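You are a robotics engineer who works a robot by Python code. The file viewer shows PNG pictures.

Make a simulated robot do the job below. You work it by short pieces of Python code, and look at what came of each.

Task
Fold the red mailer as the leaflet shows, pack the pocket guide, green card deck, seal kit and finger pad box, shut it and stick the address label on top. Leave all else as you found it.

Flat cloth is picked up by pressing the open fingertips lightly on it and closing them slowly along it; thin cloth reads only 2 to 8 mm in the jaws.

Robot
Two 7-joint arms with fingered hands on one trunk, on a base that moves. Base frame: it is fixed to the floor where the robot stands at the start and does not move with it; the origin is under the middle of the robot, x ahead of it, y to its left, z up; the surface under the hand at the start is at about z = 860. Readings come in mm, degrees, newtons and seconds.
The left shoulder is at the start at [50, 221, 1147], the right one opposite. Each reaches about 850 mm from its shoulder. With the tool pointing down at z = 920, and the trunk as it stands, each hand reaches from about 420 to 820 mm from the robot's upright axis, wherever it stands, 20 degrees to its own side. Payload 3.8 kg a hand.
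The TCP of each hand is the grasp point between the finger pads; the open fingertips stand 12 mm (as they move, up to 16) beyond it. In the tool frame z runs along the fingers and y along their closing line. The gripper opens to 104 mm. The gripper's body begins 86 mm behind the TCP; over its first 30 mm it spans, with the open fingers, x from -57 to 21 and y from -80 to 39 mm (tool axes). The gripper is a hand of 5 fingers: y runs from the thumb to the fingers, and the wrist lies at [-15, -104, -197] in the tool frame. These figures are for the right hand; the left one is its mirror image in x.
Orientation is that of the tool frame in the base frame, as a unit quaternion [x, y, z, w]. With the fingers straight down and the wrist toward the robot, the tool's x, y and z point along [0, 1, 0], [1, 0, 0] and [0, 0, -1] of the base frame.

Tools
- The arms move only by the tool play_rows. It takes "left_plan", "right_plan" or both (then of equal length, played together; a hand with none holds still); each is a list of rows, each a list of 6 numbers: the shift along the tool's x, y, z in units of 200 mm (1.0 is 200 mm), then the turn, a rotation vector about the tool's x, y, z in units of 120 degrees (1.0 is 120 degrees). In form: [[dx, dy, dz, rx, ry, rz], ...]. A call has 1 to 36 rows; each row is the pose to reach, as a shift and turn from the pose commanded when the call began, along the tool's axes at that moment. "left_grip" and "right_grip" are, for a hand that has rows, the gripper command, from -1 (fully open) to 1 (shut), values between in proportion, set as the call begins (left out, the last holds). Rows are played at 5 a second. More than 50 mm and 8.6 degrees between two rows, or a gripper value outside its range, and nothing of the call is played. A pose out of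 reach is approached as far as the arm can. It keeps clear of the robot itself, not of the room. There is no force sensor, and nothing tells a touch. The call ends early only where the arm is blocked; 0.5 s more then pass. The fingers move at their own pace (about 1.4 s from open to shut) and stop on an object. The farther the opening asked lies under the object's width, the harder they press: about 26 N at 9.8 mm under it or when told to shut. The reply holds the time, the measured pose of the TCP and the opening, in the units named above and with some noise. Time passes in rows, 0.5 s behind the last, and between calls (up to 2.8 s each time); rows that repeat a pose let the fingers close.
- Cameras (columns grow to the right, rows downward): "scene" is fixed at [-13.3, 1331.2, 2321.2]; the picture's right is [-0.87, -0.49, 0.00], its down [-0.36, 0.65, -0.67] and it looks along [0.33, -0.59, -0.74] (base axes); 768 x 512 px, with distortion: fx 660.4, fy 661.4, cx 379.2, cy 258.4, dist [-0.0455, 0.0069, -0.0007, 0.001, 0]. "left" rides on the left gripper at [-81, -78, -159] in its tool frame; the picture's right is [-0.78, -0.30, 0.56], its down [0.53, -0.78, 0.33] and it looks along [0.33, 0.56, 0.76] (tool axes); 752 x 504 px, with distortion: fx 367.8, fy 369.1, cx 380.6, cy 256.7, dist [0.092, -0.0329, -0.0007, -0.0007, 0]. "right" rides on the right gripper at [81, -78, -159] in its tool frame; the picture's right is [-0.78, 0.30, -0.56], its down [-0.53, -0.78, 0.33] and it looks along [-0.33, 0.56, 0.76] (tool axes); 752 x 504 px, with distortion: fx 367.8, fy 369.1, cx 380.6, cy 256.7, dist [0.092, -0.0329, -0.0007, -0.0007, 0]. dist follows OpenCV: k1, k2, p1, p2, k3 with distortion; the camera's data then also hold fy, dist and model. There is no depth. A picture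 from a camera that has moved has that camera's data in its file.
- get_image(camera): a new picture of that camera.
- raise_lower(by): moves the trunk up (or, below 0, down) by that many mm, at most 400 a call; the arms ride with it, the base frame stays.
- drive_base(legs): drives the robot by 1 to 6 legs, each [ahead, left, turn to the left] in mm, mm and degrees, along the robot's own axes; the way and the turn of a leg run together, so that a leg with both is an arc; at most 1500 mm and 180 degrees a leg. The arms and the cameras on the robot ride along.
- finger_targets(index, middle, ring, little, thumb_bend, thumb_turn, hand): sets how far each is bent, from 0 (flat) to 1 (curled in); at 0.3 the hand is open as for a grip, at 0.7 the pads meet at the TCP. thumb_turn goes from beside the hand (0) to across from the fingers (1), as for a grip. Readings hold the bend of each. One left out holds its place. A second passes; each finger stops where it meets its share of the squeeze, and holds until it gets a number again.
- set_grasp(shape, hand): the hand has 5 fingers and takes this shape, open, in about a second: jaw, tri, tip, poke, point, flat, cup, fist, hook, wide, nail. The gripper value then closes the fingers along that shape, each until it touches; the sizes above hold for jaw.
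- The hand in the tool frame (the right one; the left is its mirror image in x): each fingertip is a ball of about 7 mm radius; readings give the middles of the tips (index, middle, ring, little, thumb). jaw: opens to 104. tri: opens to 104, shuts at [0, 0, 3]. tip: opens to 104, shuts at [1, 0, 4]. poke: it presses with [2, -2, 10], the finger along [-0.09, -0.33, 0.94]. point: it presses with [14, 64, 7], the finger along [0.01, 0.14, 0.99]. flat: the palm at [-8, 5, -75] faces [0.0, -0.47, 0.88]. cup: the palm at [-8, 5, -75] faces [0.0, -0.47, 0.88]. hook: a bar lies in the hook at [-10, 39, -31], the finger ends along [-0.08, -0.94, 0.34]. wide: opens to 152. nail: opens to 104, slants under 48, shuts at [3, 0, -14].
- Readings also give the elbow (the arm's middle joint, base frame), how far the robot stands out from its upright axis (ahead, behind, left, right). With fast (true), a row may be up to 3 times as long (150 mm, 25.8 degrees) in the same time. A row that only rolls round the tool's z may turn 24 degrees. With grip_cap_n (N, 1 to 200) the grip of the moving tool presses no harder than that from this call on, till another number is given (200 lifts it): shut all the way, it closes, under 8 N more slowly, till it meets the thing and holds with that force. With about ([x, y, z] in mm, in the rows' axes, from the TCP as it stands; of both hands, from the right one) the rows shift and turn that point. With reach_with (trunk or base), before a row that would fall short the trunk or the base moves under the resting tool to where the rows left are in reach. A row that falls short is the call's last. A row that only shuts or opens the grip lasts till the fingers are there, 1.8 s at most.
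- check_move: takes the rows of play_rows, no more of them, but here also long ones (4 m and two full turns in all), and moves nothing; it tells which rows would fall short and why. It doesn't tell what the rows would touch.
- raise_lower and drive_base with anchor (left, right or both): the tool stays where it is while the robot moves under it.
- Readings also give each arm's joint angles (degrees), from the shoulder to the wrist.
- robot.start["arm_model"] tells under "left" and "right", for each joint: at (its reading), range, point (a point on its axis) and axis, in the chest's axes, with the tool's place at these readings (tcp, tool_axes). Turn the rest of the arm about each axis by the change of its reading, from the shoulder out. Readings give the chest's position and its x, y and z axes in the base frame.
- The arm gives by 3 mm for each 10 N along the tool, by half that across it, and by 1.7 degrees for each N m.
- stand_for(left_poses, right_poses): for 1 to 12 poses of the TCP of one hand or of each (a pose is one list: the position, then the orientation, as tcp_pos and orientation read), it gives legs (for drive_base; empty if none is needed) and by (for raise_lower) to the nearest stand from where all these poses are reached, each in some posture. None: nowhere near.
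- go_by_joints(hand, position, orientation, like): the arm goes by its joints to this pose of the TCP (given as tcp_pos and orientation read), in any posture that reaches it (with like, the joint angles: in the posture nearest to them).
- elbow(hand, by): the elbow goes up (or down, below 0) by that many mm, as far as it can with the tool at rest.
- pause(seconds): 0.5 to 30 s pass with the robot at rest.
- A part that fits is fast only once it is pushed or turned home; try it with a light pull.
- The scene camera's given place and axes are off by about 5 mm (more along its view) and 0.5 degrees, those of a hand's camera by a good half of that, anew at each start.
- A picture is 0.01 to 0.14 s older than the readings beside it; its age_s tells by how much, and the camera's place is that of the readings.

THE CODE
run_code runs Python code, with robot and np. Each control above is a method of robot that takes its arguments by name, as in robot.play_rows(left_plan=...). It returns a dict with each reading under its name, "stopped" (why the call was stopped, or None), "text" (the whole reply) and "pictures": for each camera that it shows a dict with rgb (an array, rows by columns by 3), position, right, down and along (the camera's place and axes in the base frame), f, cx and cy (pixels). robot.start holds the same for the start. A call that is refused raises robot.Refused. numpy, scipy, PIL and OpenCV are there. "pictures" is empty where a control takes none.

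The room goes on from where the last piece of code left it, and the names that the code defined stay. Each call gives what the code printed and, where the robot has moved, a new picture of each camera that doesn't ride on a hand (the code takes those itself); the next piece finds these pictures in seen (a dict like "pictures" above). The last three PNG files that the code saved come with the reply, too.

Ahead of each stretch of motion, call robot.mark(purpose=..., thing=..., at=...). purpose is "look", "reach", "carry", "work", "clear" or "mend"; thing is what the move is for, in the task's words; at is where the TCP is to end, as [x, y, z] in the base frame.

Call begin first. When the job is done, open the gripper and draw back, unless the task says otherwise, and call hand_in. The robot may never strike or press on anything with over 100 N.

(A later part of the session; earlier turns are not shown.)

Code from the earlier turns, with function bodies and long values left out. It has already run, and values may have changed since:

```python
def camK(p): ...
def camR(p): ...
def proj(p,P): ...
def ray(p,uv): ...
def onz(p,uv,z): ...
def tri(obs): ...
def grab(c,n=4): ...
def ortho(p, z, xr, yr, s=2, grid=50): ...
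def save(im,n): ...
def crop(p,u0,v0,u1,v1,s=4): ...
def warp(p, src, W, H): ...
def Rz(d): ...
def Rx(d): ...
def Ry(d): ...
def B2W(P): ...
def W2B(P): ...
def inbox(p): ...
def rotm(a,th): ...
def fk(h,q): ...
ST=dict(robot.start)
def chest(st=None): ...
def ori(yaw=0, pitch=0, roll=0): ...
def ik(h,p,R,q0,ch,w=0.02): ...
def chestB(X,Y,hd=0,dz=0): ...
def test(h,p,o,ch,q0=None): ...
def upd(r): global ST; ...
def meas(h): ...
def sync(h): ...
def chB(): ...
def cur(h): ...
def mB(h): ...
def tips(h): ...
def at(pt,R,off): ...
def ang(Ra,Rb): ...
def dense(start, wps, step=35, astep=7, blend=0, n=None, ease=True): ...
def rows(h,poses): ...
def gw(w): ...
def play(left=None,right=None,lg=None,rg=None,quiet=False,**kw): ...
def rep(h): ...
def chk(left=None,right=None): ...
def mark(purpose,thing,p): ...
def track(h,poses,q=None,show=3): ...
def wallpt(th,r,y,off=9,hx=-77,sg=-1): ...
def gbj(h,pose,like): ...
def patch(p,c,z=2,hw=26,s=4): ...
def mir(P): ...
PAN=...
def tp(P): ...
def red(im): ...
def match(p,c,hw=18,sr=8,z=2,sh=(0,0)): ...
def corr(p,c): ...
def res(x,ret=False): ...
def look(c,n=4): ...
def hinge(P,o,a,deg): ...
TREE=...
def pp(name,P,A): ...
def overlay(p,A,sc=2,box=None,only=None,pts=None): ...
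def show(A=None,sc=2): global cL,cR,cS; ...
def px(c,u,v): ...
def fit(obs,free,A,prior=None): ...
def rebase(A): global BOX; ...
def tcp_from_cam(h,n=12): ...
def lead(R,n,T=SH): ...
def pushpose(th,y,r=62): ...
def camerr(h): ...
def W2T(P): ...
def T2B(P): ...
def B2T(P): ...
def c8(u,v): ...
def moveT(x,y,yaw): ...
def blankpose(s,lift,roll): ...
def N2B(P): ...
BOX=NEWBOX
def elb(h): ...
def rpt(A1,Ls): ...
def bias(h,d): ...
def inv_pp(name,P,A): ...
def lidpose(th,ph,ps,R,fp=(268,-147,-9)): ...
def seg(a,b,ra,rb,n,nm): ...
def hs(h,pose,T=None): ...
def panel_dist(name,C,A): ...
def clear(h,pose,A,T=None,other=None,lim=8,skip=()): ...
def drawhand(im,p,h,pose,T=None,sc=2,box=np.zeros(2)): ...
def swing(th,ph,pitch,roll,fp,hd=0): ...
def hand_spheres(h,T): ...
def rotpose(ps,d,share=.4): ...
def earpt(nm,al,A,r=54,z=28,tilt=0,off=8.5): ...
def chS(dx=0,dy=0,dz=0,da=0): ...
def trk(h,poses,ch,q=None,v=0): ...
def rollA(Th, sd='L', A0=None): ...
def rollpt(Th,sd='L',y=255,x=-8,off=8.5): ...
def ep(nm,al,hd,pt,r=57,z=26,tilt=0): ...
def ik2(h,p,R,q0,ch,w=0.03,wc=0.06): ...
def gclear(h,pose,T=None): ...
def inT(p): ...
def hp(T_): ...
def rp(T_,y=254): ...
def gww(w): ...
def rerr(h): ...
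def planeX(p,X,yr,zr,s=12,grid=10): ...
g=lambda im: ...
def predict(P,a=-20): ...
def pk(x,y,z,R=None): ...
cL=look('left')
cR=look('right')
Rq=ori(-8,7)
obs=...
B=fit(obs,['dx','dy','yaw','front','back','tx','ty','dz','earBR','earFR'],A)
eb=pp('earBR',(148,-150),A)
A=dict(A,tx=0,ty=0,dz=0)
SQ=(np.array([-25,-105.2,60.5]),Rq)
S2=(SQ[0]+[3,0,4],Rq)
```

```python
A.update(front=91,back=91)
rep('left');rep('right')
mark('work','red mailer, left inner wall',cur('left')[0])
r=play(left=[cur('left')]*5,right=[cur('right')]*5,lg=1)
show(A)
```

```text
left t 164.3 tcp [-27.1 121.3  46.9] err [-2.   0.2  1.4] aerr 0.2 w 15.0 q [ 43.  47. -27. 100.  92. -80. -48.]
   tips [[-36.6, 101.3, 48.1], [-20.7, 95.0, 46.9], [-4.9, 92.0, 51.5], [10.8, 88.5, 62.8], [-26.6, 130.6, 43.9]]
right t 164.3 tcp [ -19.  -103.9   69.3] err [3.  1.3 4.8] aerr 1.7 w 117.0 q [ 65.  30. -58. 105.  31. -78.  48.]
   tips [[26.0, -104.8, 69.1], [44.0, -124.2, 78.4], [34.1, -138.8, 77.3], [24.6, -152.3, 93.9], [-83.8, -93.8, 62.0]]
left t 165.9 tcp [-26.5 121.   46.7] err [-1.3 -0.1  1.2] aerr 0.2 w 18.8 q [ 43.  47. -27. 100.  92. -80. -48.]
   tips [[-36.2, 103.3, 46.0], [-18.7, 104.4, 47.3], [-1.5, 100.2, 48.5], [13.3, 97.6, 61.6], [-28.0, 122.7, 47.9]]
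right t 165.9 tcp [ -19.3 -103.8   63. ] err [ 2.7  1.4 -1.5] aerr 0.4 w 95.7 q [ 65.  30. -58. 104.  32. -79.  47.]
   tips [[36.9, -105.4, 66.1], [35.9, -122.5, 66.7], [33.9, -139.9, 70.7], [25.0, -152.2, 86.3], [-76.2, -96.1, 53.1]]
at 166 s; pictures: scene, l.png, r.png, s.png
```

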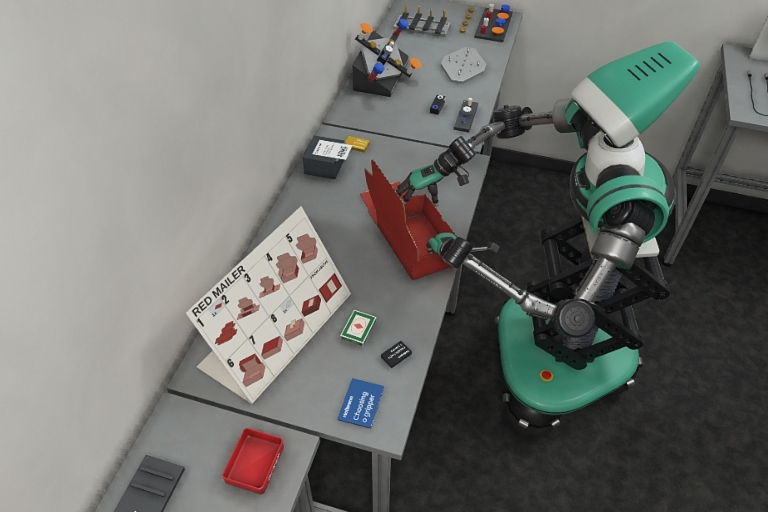

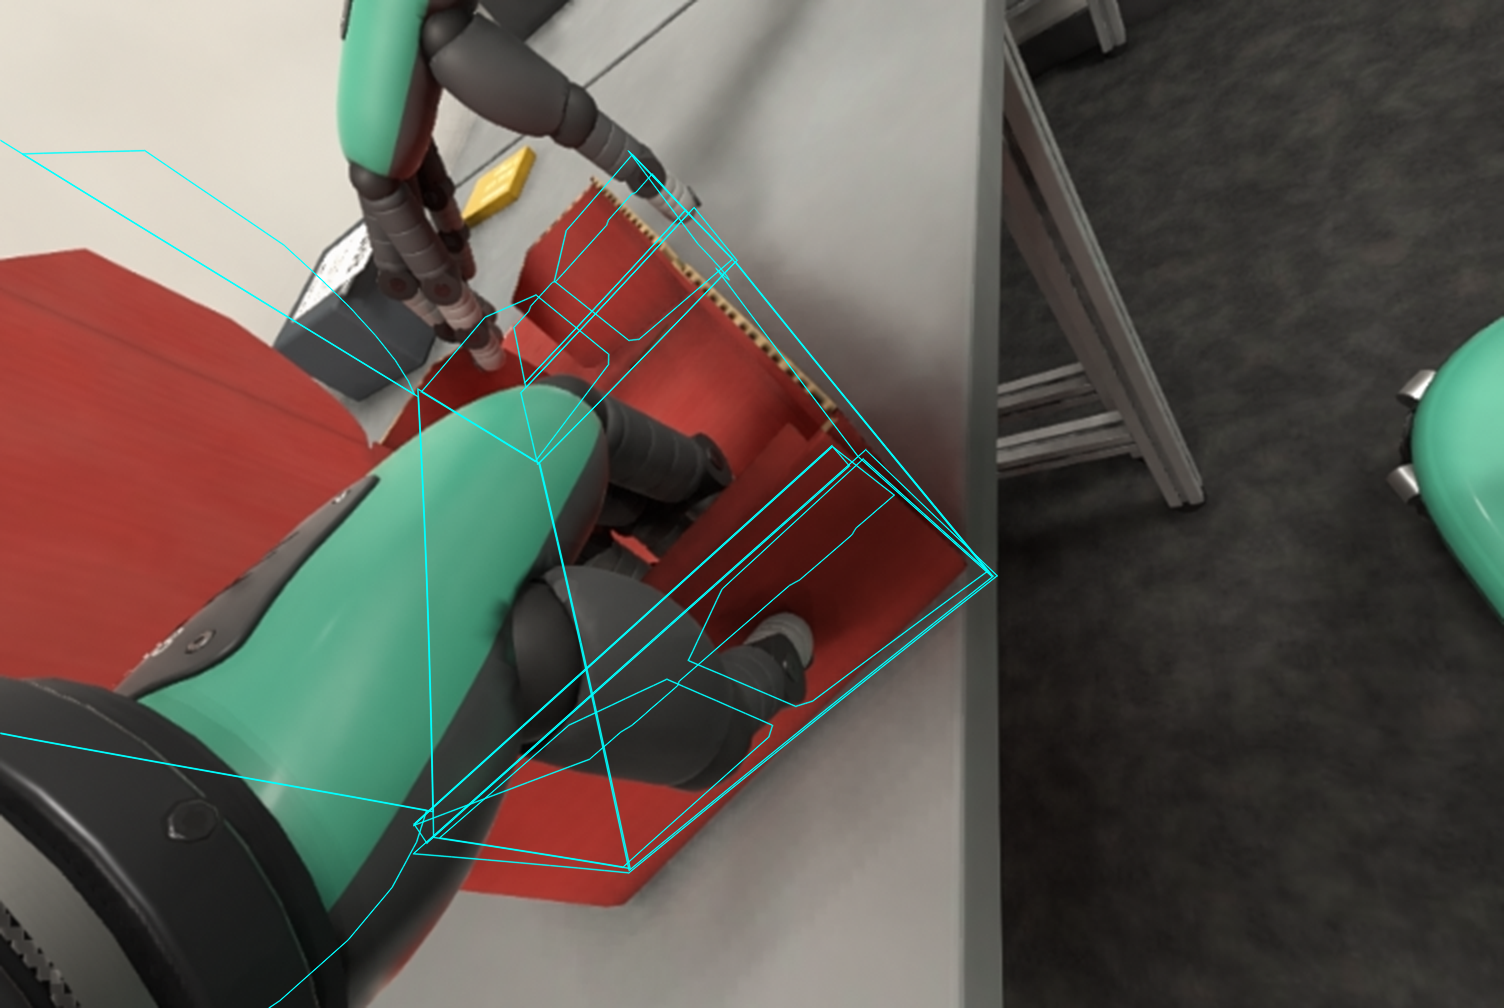

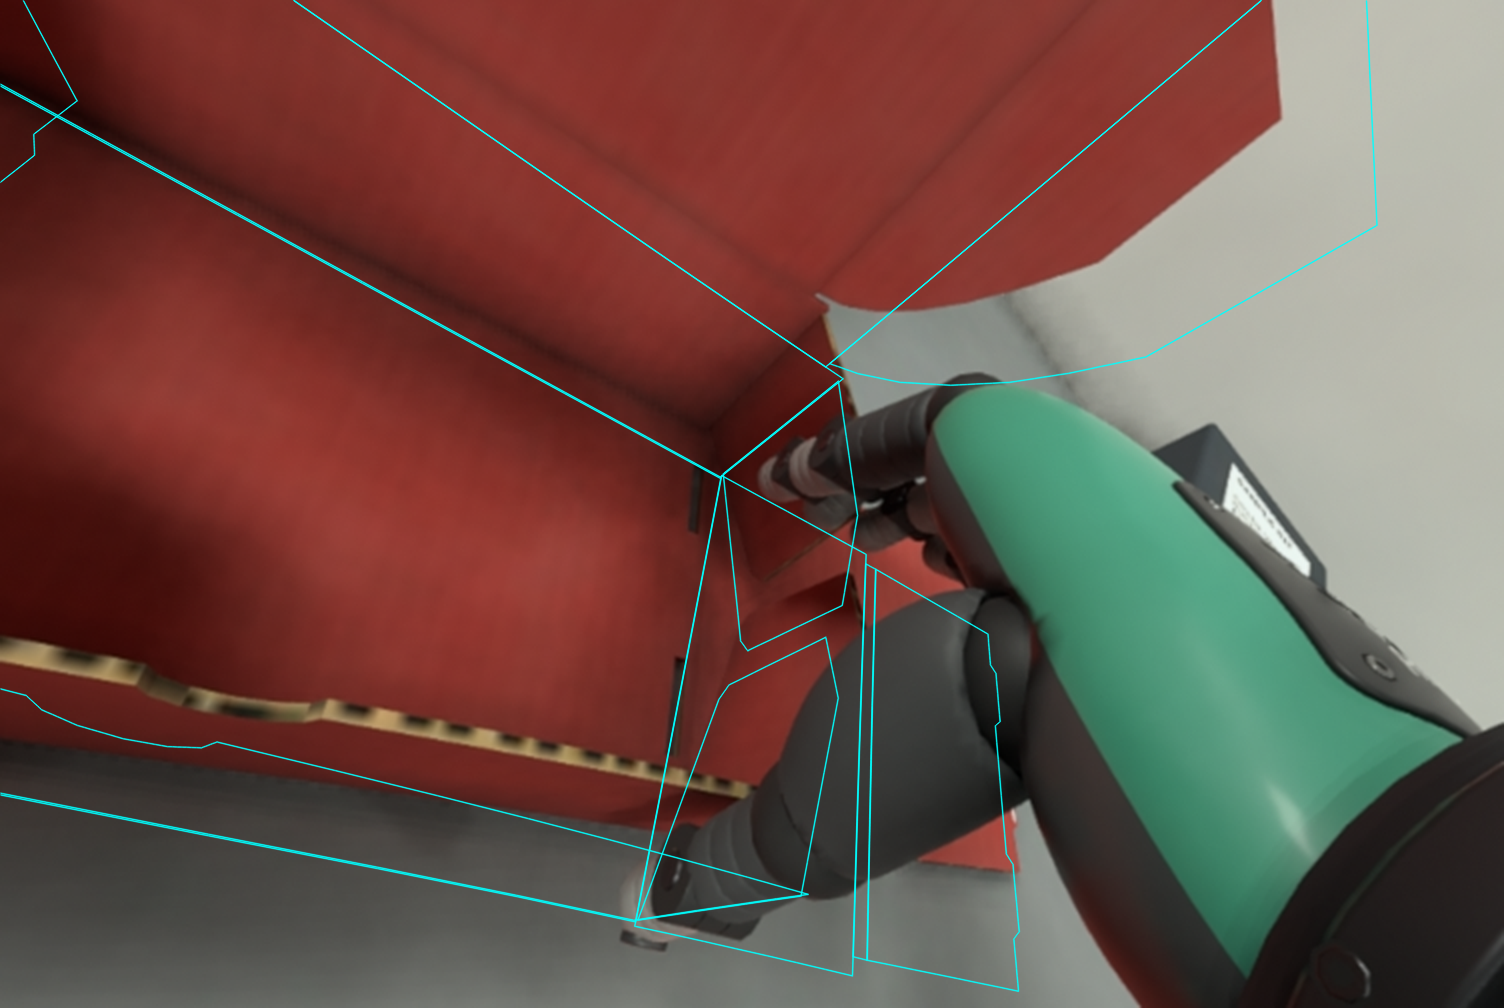

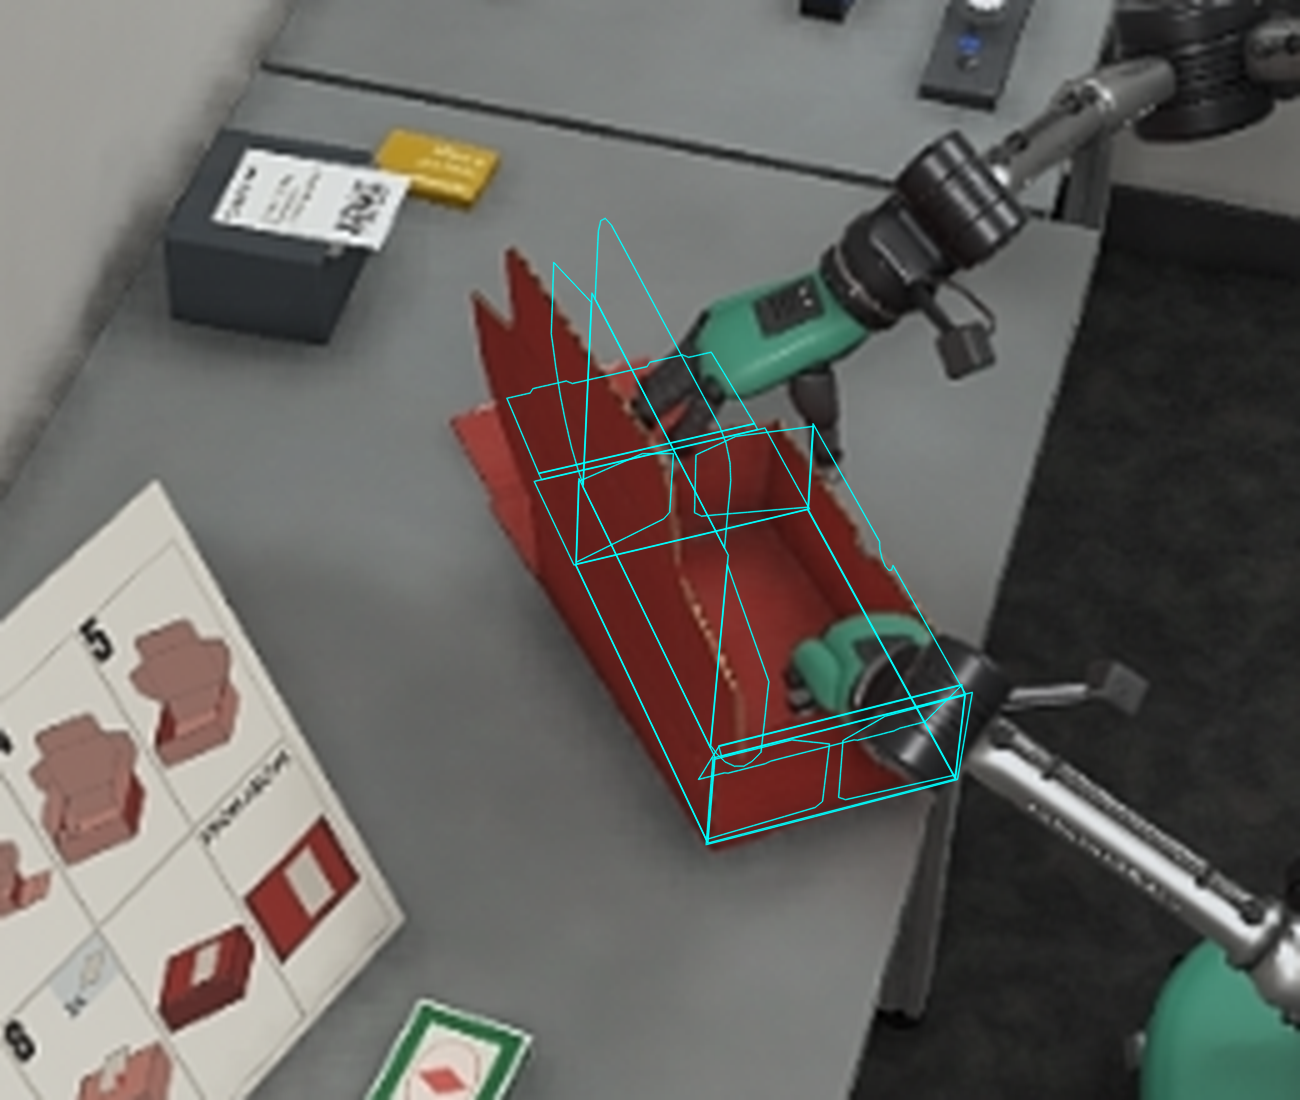

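```python
r=robot.get_image(camera='left'); print({k:v for k,v in r.items() if k!='pictures'})
show(A)
```

```text
{'stopped': None, 'text': 'taken', 'taken': ''}
at 166 s; pictures: l.png, r.png, s.png
```

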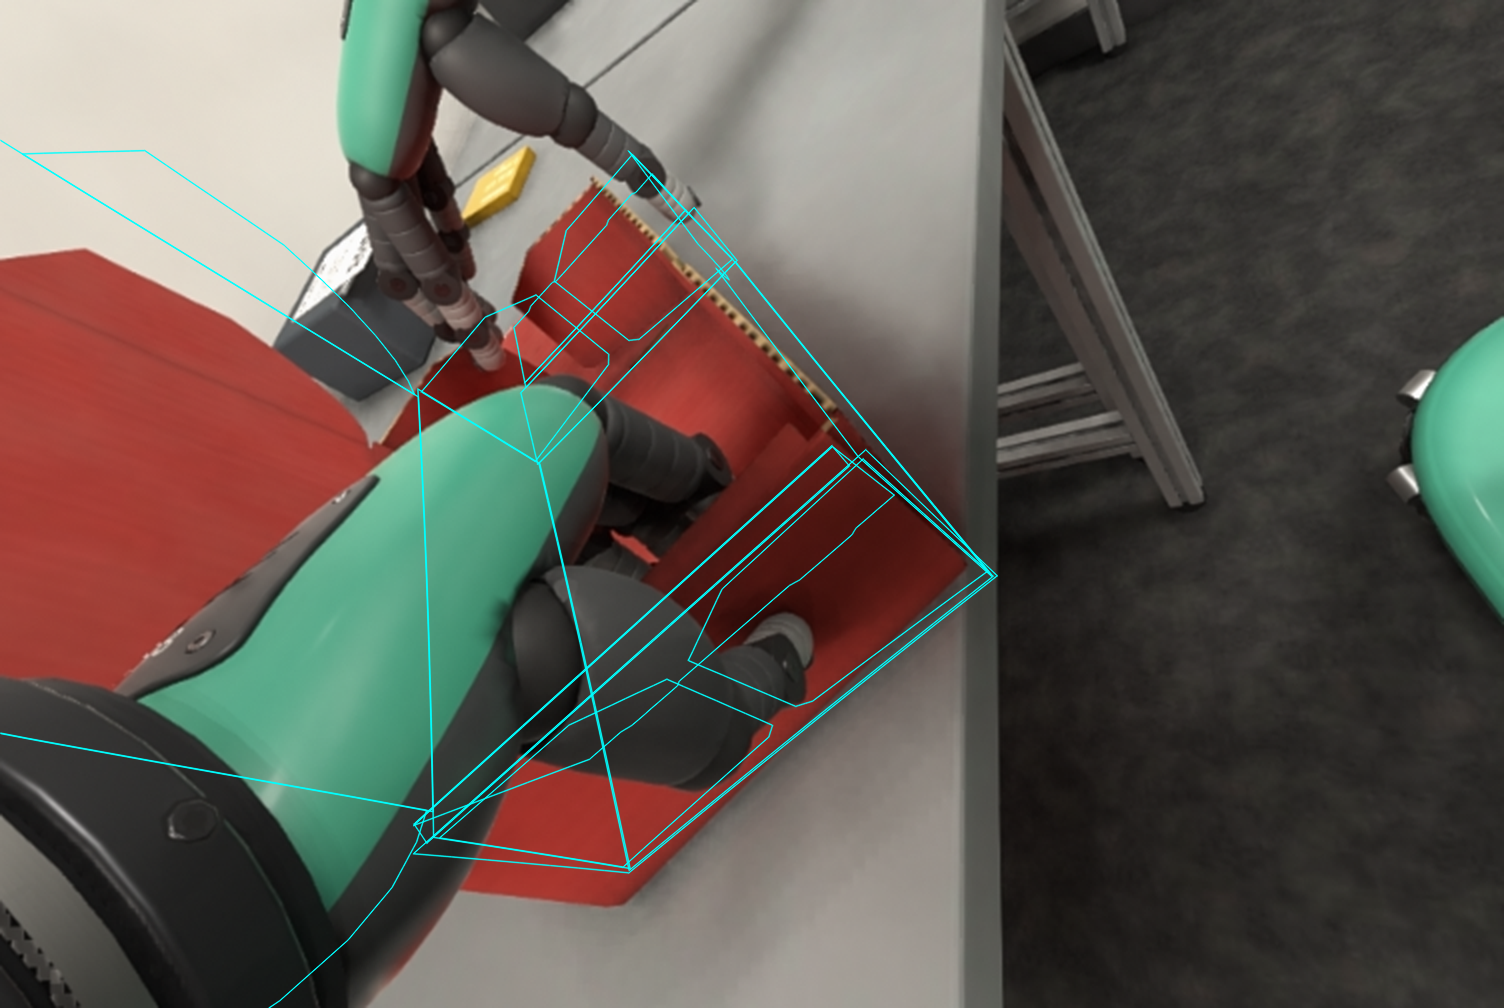

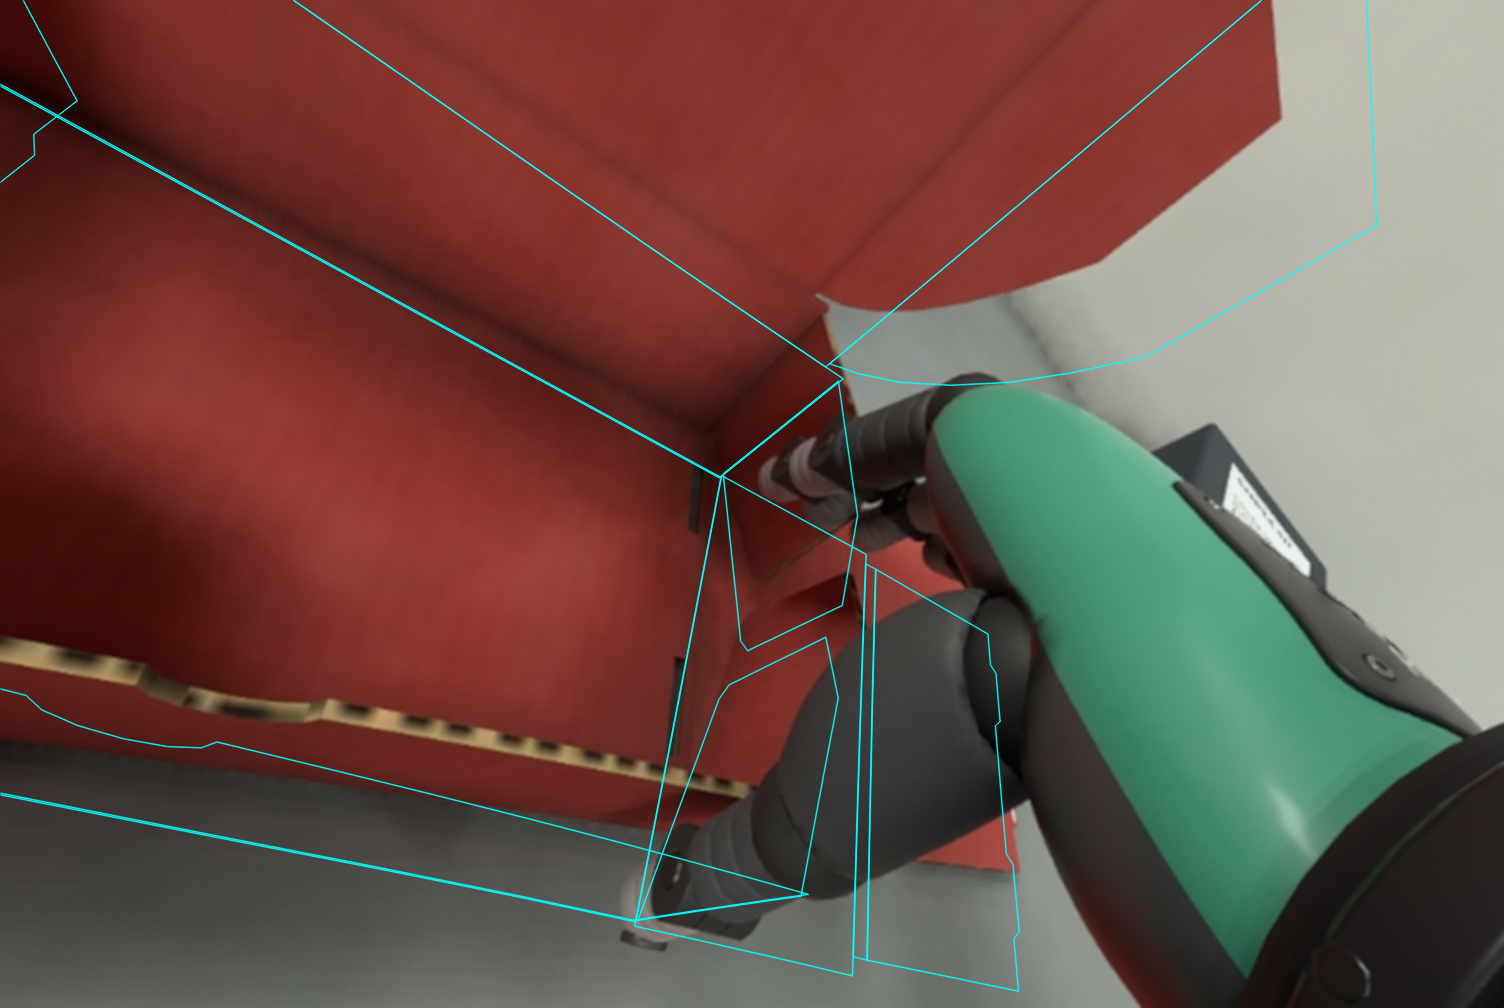

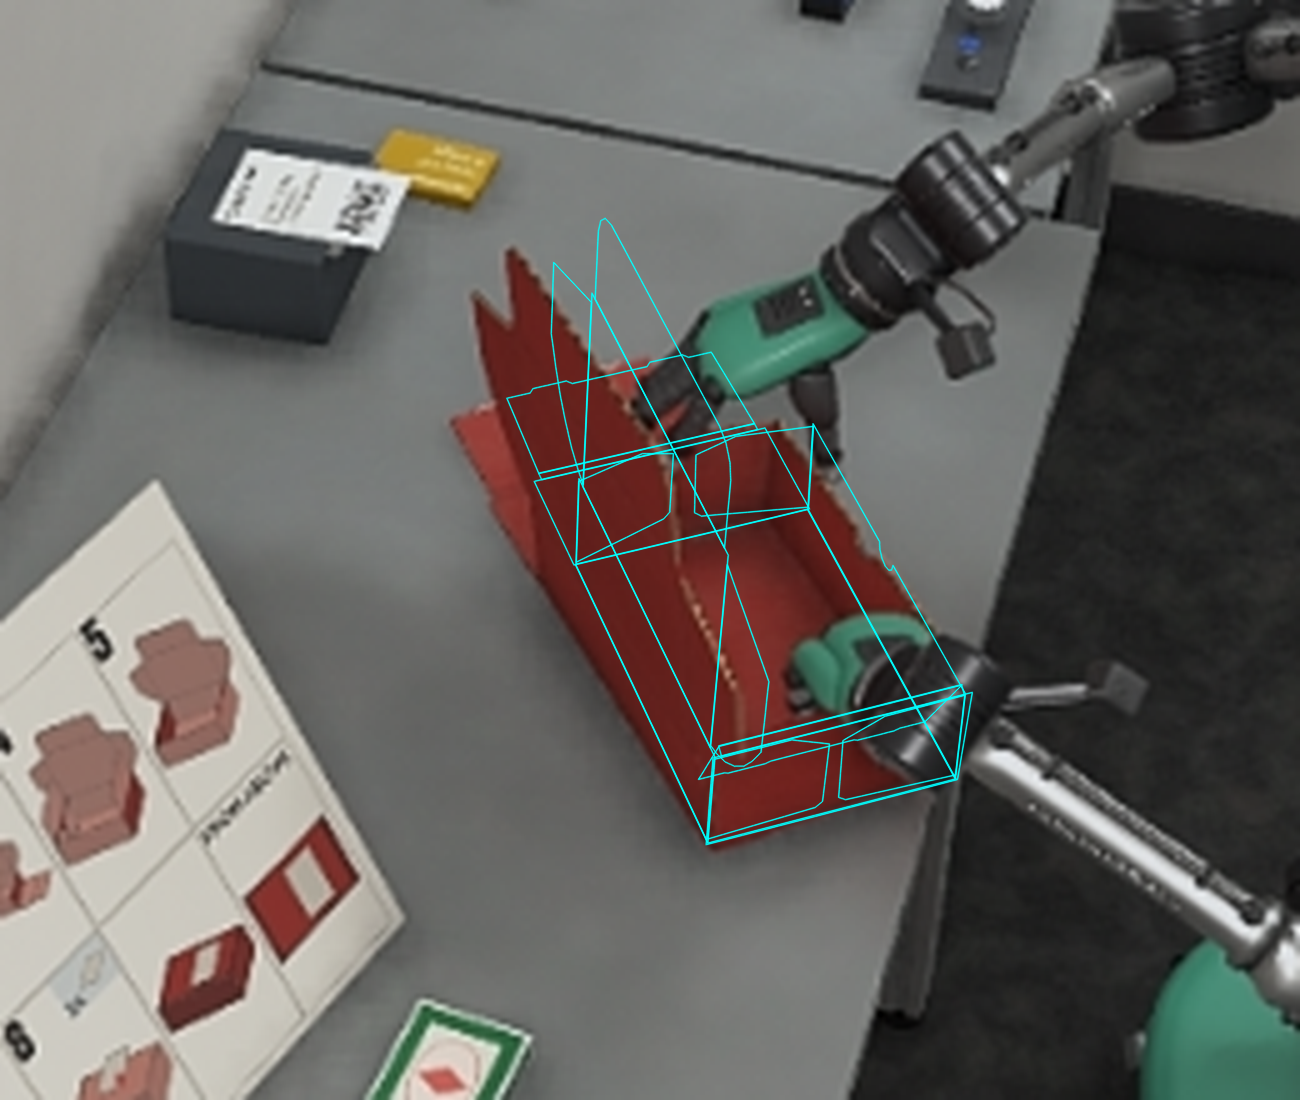

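```python
obs=[('l','sideL',(77.5,118.5),(620,906)),('l','sideL',(-77.5,118.5),(968,563)),
     ('r','base',(77.5,-118.5),(710,428)),('r','back',(151.5,-118.5),(825,312)),('l','back',(151.5,-118.5),(380,447)),('l','front',(-151.5,-118.5),(594,180)),
     ('s','sideL',(77.5,118.5),(712,850)),('s','innerR',(77.5,-276.5),(450,422)),('s','front',(-151.5,-118.5),(778,423)),('s','tuck',(372,-90),(511,249))]
B=fit(obs[:-1],['dx','dy','yaw','front','back','tx','ty'],A)
save(overlay(cL,B,2),'l');save(overlay(cR,B,2),'r')
save(g(crop(cL,(330,190,480,320),8)['rgb'] if isinstance(crop(cL,(330,190,480,320),8),dict) else crop(cL,(330,190,480,320),8)),'c') if False else None
```

```text
{'dx': 14.0, 'dy': 0.7, 'yaw': 5.0, 'front': 86.5, 'back': 84.9, 'tx': 1.1, 'ty': 1.0} res [ 2.9 -4.3 -1.1  1.6 -0.7 -0.   0.4 -1.6  1.5 -0.6  1.5  1.1 -1.2  0.6 -0.8  1.3 -0.1  0.2]
at 166 s; pictures: l.png, r.png
```

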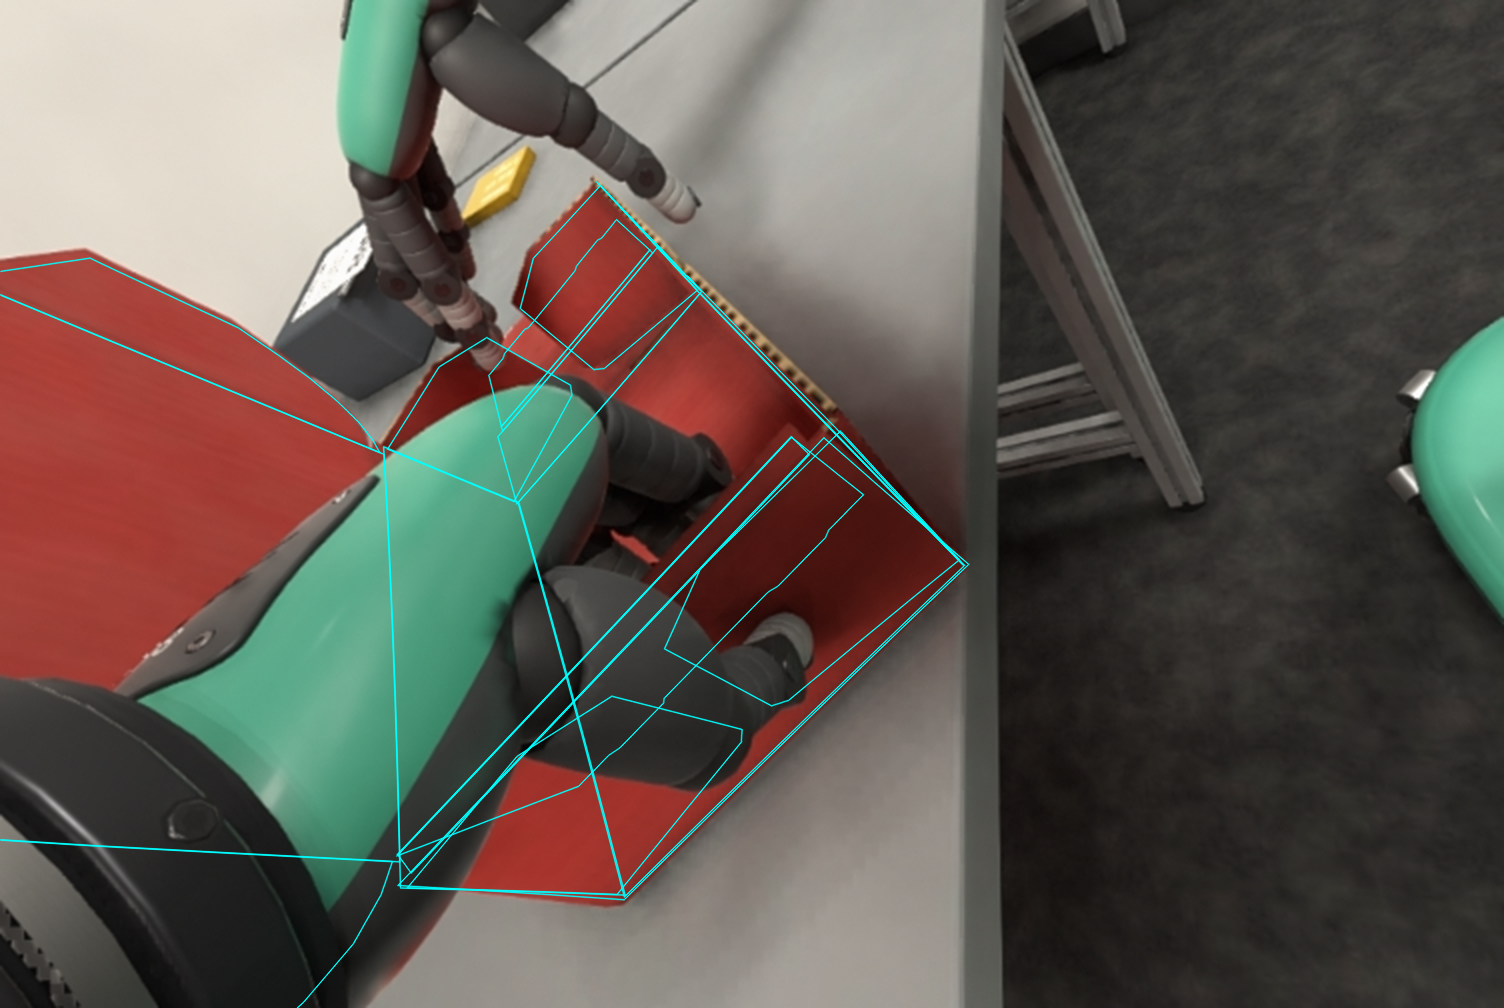

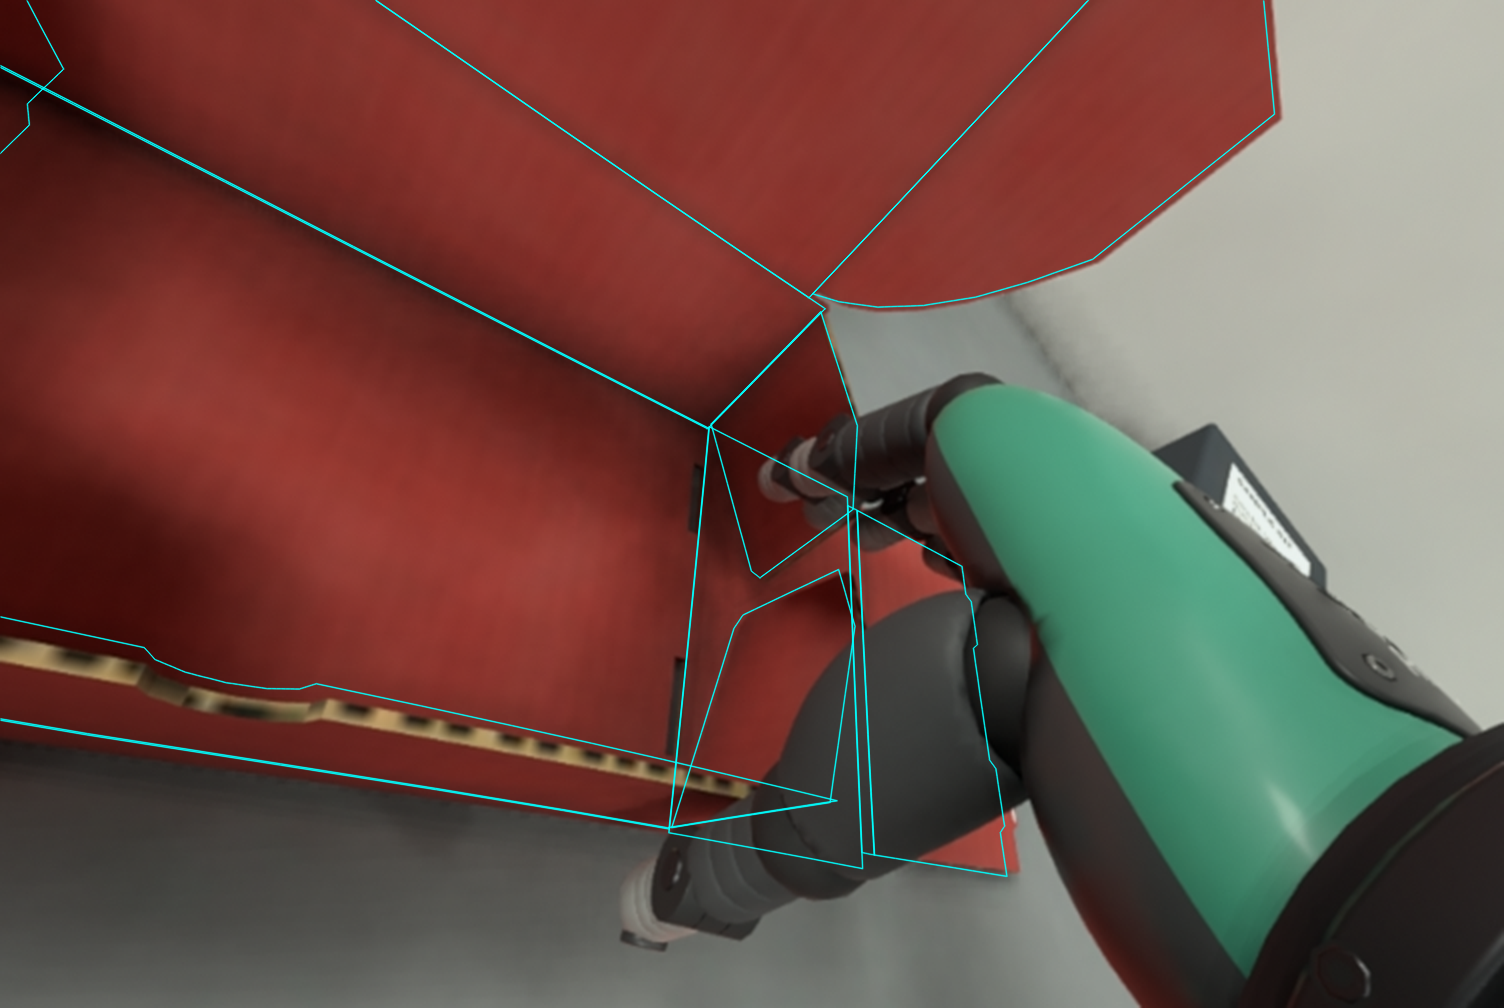

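```python
cL=look('left',10)
save(g(crop(cL,340,160,500,320,7)),'c')
save(g(crop(cL,190,360,350,480,7)),'d')
print(ST['left_grip_width'],[k for k in ST if 'left' in k]); print(ST.get('left_finger bends') or [ST[k] for k in ST if 'left' in k and 'bend' in k])
```

```text
18.8 ['left_tcp_pos', 'left_orientation', 'left_grip_width', 'left_shape', 'left_bend', 'left_fingertips', 'left_joint angles', 'left_elbow', 'trunk travel left (down, up)', "left joints allow a turn about the tool's z of"]
[[0.62, 0.65, 0.63, 0.63, 0.77, 1.0]]
at 166 s; pictures: c.png, d.png
```

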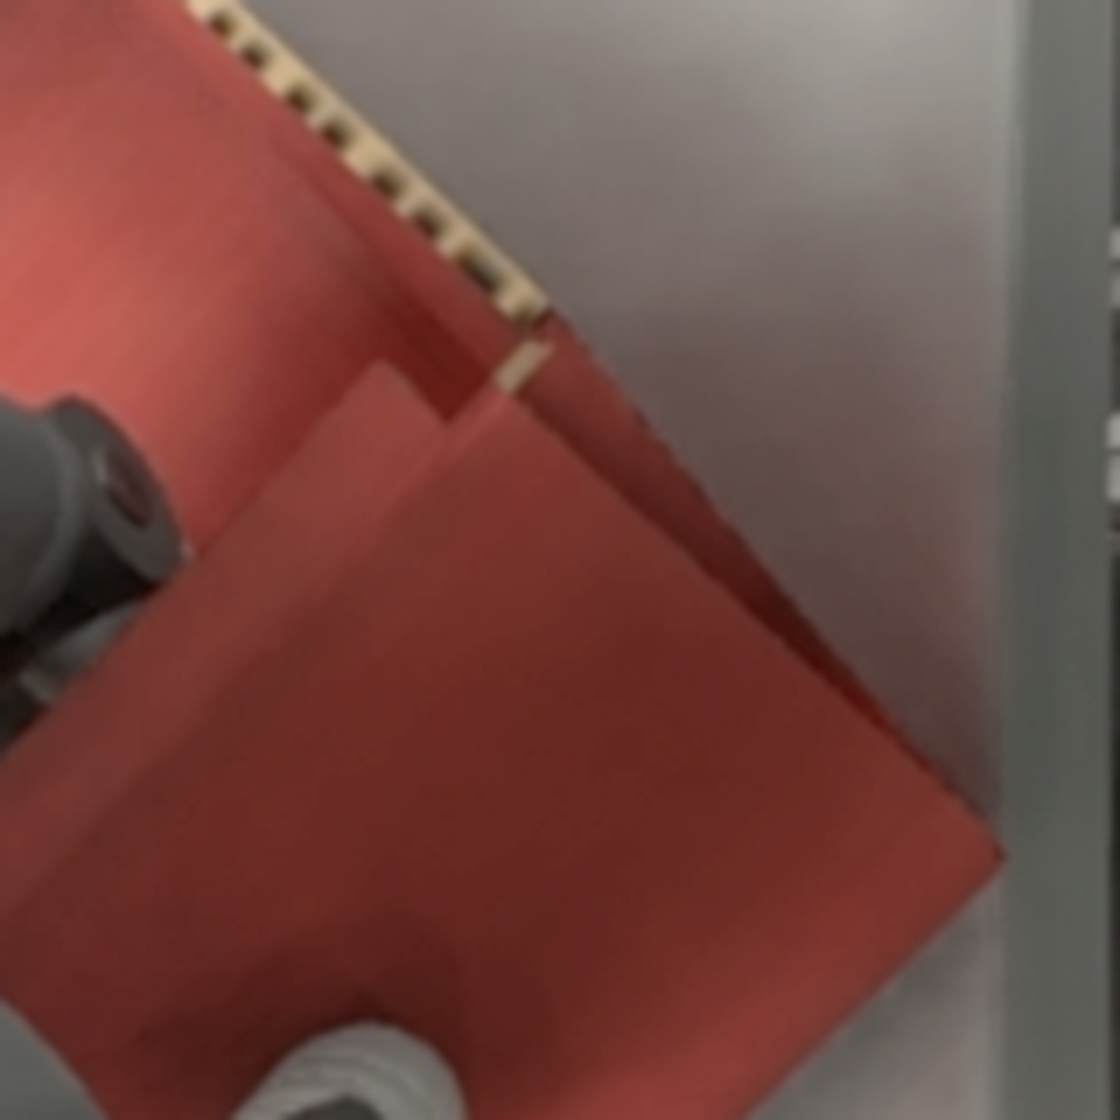

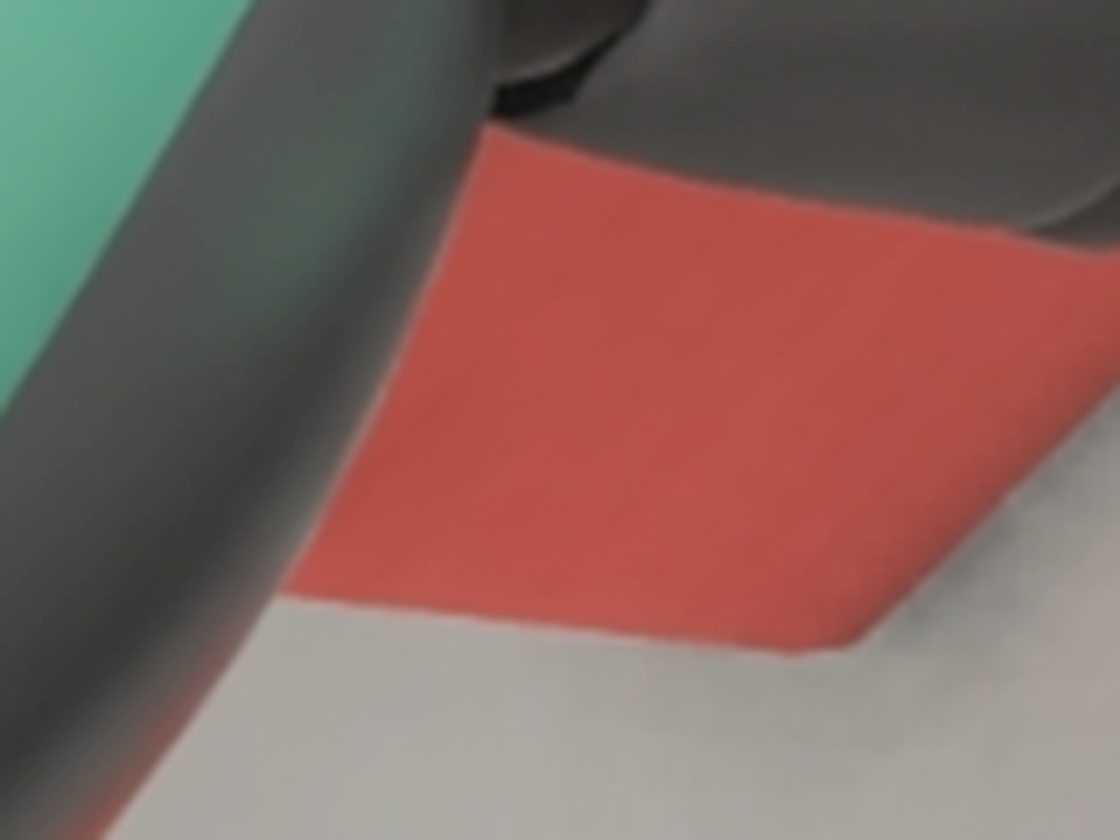

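```python
B2=dict(B); 
oldBOX=dict(BOX)
A=rebase(dict(B,tx=0,ty=0))
cam=inbox(cL)
for X in (-77.5,-75,-72.5):
    o=[]
    for uv in [(383,362),(445,420),(505,395),(550,345),(1003,855)]:
        d=ray(cam,np.array([340+uv[0]/7-.5,160+uv[1]/7-.5]))[0];t=(X-cam['position'][0])/d[0];o.append((cam['position']+t*d)[1:].round(1).tolist())
    print(X,o)
print(cam['position']); rep('left'); rep('right'); print(PAN if 'PAN' in globals() else TREE)
```

```text
BOX {'o': array([553.39, 102.01, 860.  ]), 'a': np.float64(53.130734873327754)}
-77.5 [[167.6, 132.4], [168.5, 128.9], [109.1, 73.6], [-1028.4, -956.6], [102.7, -19.6]]
-75 [[130.6, 101.6], [132.0, 96.4], [43.7, 14.3], [-1645.7, -1515.8], [34.2, -124.2]]
-72.5 [[93.6, 70.8], [95.4, 63.9], [-21.7, -45.1], [-2263.0, -2075.1], [-34.3, -228.7]]
[-82.65 243.79 195.88]
left t 165.9 tcp [-29.9 123.3  46.7] err [-1.3  0.   1.2] aerr 0.2 w 18.8 q [ 43.  47. -27. 100.  92. -80. -48.]
   tips [[-41.1, 106.5, 46.0], [-23.6, 106.1, 47.3], [-6.9, 100.4, 48.5], [7.7, 96.5, 61.6], [-31.3, 125.1, 47.9]]
right t 165.9 tcp [ -42.2 -101.3   63. ] err [ 2.8  1.1 -1.5] aerr 0.4 w 95.7 q [ 65.  30. -58. 104.  32. -79.  47.]
   tips [[13.6, -107.7, 66.1], [11.2, -124.6, 66.7], [7.7, -141.8, 70.7], [-2.3, -153.3, 86.3], [-98.2, -88.7, 53.1]]
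{'base': [(-77.5, -118.5), (-77.5, 118.5), (77.5, 118.5), (77.5, -118.5)], 'front': [(-77.5, -118), (-77.5, 118), (-152, 118), (np.float64(-152.0), np.float64(10.5)), (np.float64(-146.75), np.float64(9.093266739736606)), (np.float64(-142.9067332602634), np.float64(5.250000000000001)), (np.float64(-141.5), np.float64(6.429395695523604e-16)), (np.float64(-142.9067332602634), np.float64(-5.249999999999997)), (np.float64(-146.75), np.float64(-9.093266739736604)), (np.float64(-152.0), np.float64(-10.5)), (-152, -118)], 'back': [(77.5, -118), (77.5, 118), (151.5, 118), (151.5, -118)], 'lid': [(151.5, -110.5), (151.5, 110.5), (303, 110.5), (303, -110.5)], 'tuck': [(303, -105), (303, 105), (352, 105), (362, 102), (369, 95), (372, 85), (372, -85), (369, -95), (362, -102), (352, -105)], 'dustL': [(296, 110.5), (273, 176.5), (218, 176.5), (200, 166.5), (186, 157), (173, 145), (163, 132.5), (156.5, 120), (153.5, 110.5)], 'earBL': [(80.5, 118), (80.5, 186), (84, 190.5), (134, 190.5), (147, 166), (149.5, 118)], 'earFL': [(-80.5, 118), (-80.5, 186), (-84, 190.5), (-134, 190.5), (-147, 166), (-150, 118)], 'sideL': [(-78.5, 118.5), (-78.5, 197), (78.5, 197), (78.5, 118.5)], 'stripL': [(-73.5, 197), (-73.5, 203), (73.5, 203), (73.5, 197)], 'innerL': [(-73.5, 203), (-71, 276.5), (-55, 276.5), (-52, 280), (-29, 280), (-26, 276.5), (26, 276.5), (29, 280), (52, 280), (55, 276.5), (71, 276.5), (73.5, 203)], 'dustR': [(296, -110.5), (273, -176.5), (218, -176.5), (200, -166.5), (186, -157), (173, -145), (163, -132.5), (156.5, -120), (153.5, -110.5)], 'earBR': [(80.5, -118), (80.5, -186), (84, -190.5), (134, -190.5), (147, -166), (149.5, -118)], 'earFR': [(-80.5, -118), (-80.5, -186), (-84, -190.5), (-134, -190.5), (-147, -166), (-150, -118)], 'sideR': [(-78.5, -118.5), (-78.5, -197), (78.5, -197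), (78.5, -118.5)], 'stripR': [(-73.5, -197), (-73.5, -203), (73.5, -203), (73.5, -197)], 'innerR': [(-73.5, -203), (-71, -276.5), (-55, -276.5), (-52, -280), (-29, -280), (-26, -276.5), (26, -276.5), (29, -280), (52, -280), (55, -276.5), (71, -276.5), (73.5, -203)]}
at 166 s; pictures: none, as the robot has not moved
```

```python
p0,R0_=cur('right')
wps=[(p0+[-3,0,45],R0_),(np.array([-70,-48,122.]),ori(4,5))]
P=dense(cur('right'),wps,step=30,blend=0.7)
Q,E=trk('right',P,chB()); print(E.max(),Q[-1].round())
mark('reach','red mailer, left strip',wps[-1][0])
r=play(right=P)
rep('left')
show(A)
```

```text
0.00127878209164698 [ 70.  29. -55. 109.  46. -82.  34.]
right t 167.4 tcp [-66.1 -47.6 119.2] err [ 3.9  0.4 -2.8] aerr 0.6 w 95.6 q [ 70.  29. -55. 109.  46. -81.  35.]
   tips [[-10.7, -37.6, 120.3], [-8.1, -54.4, 120.9], [-6.4, -71.9, 124.9], [-12.0, -85.7, 140.8], [-123.7, -51.8, 111.4]]
left t 167.4 tcp [-30.  123.3  46.6] err [-1.5  0.   1.1] aerr 0.2 w 16.2 q [ 43.  47. -27. 100.  92. -80. -48.]
   tips [[-40.1, 106.9, 45.6], [-23.7, 106.8, 46.4], [-7.5, 101.5, 48.8], [8.2, 98.8, 61.4], [-30.5, 126.4, 46.4]]
at 167 s; pictures: scene, l.png, r.png, s.png
```

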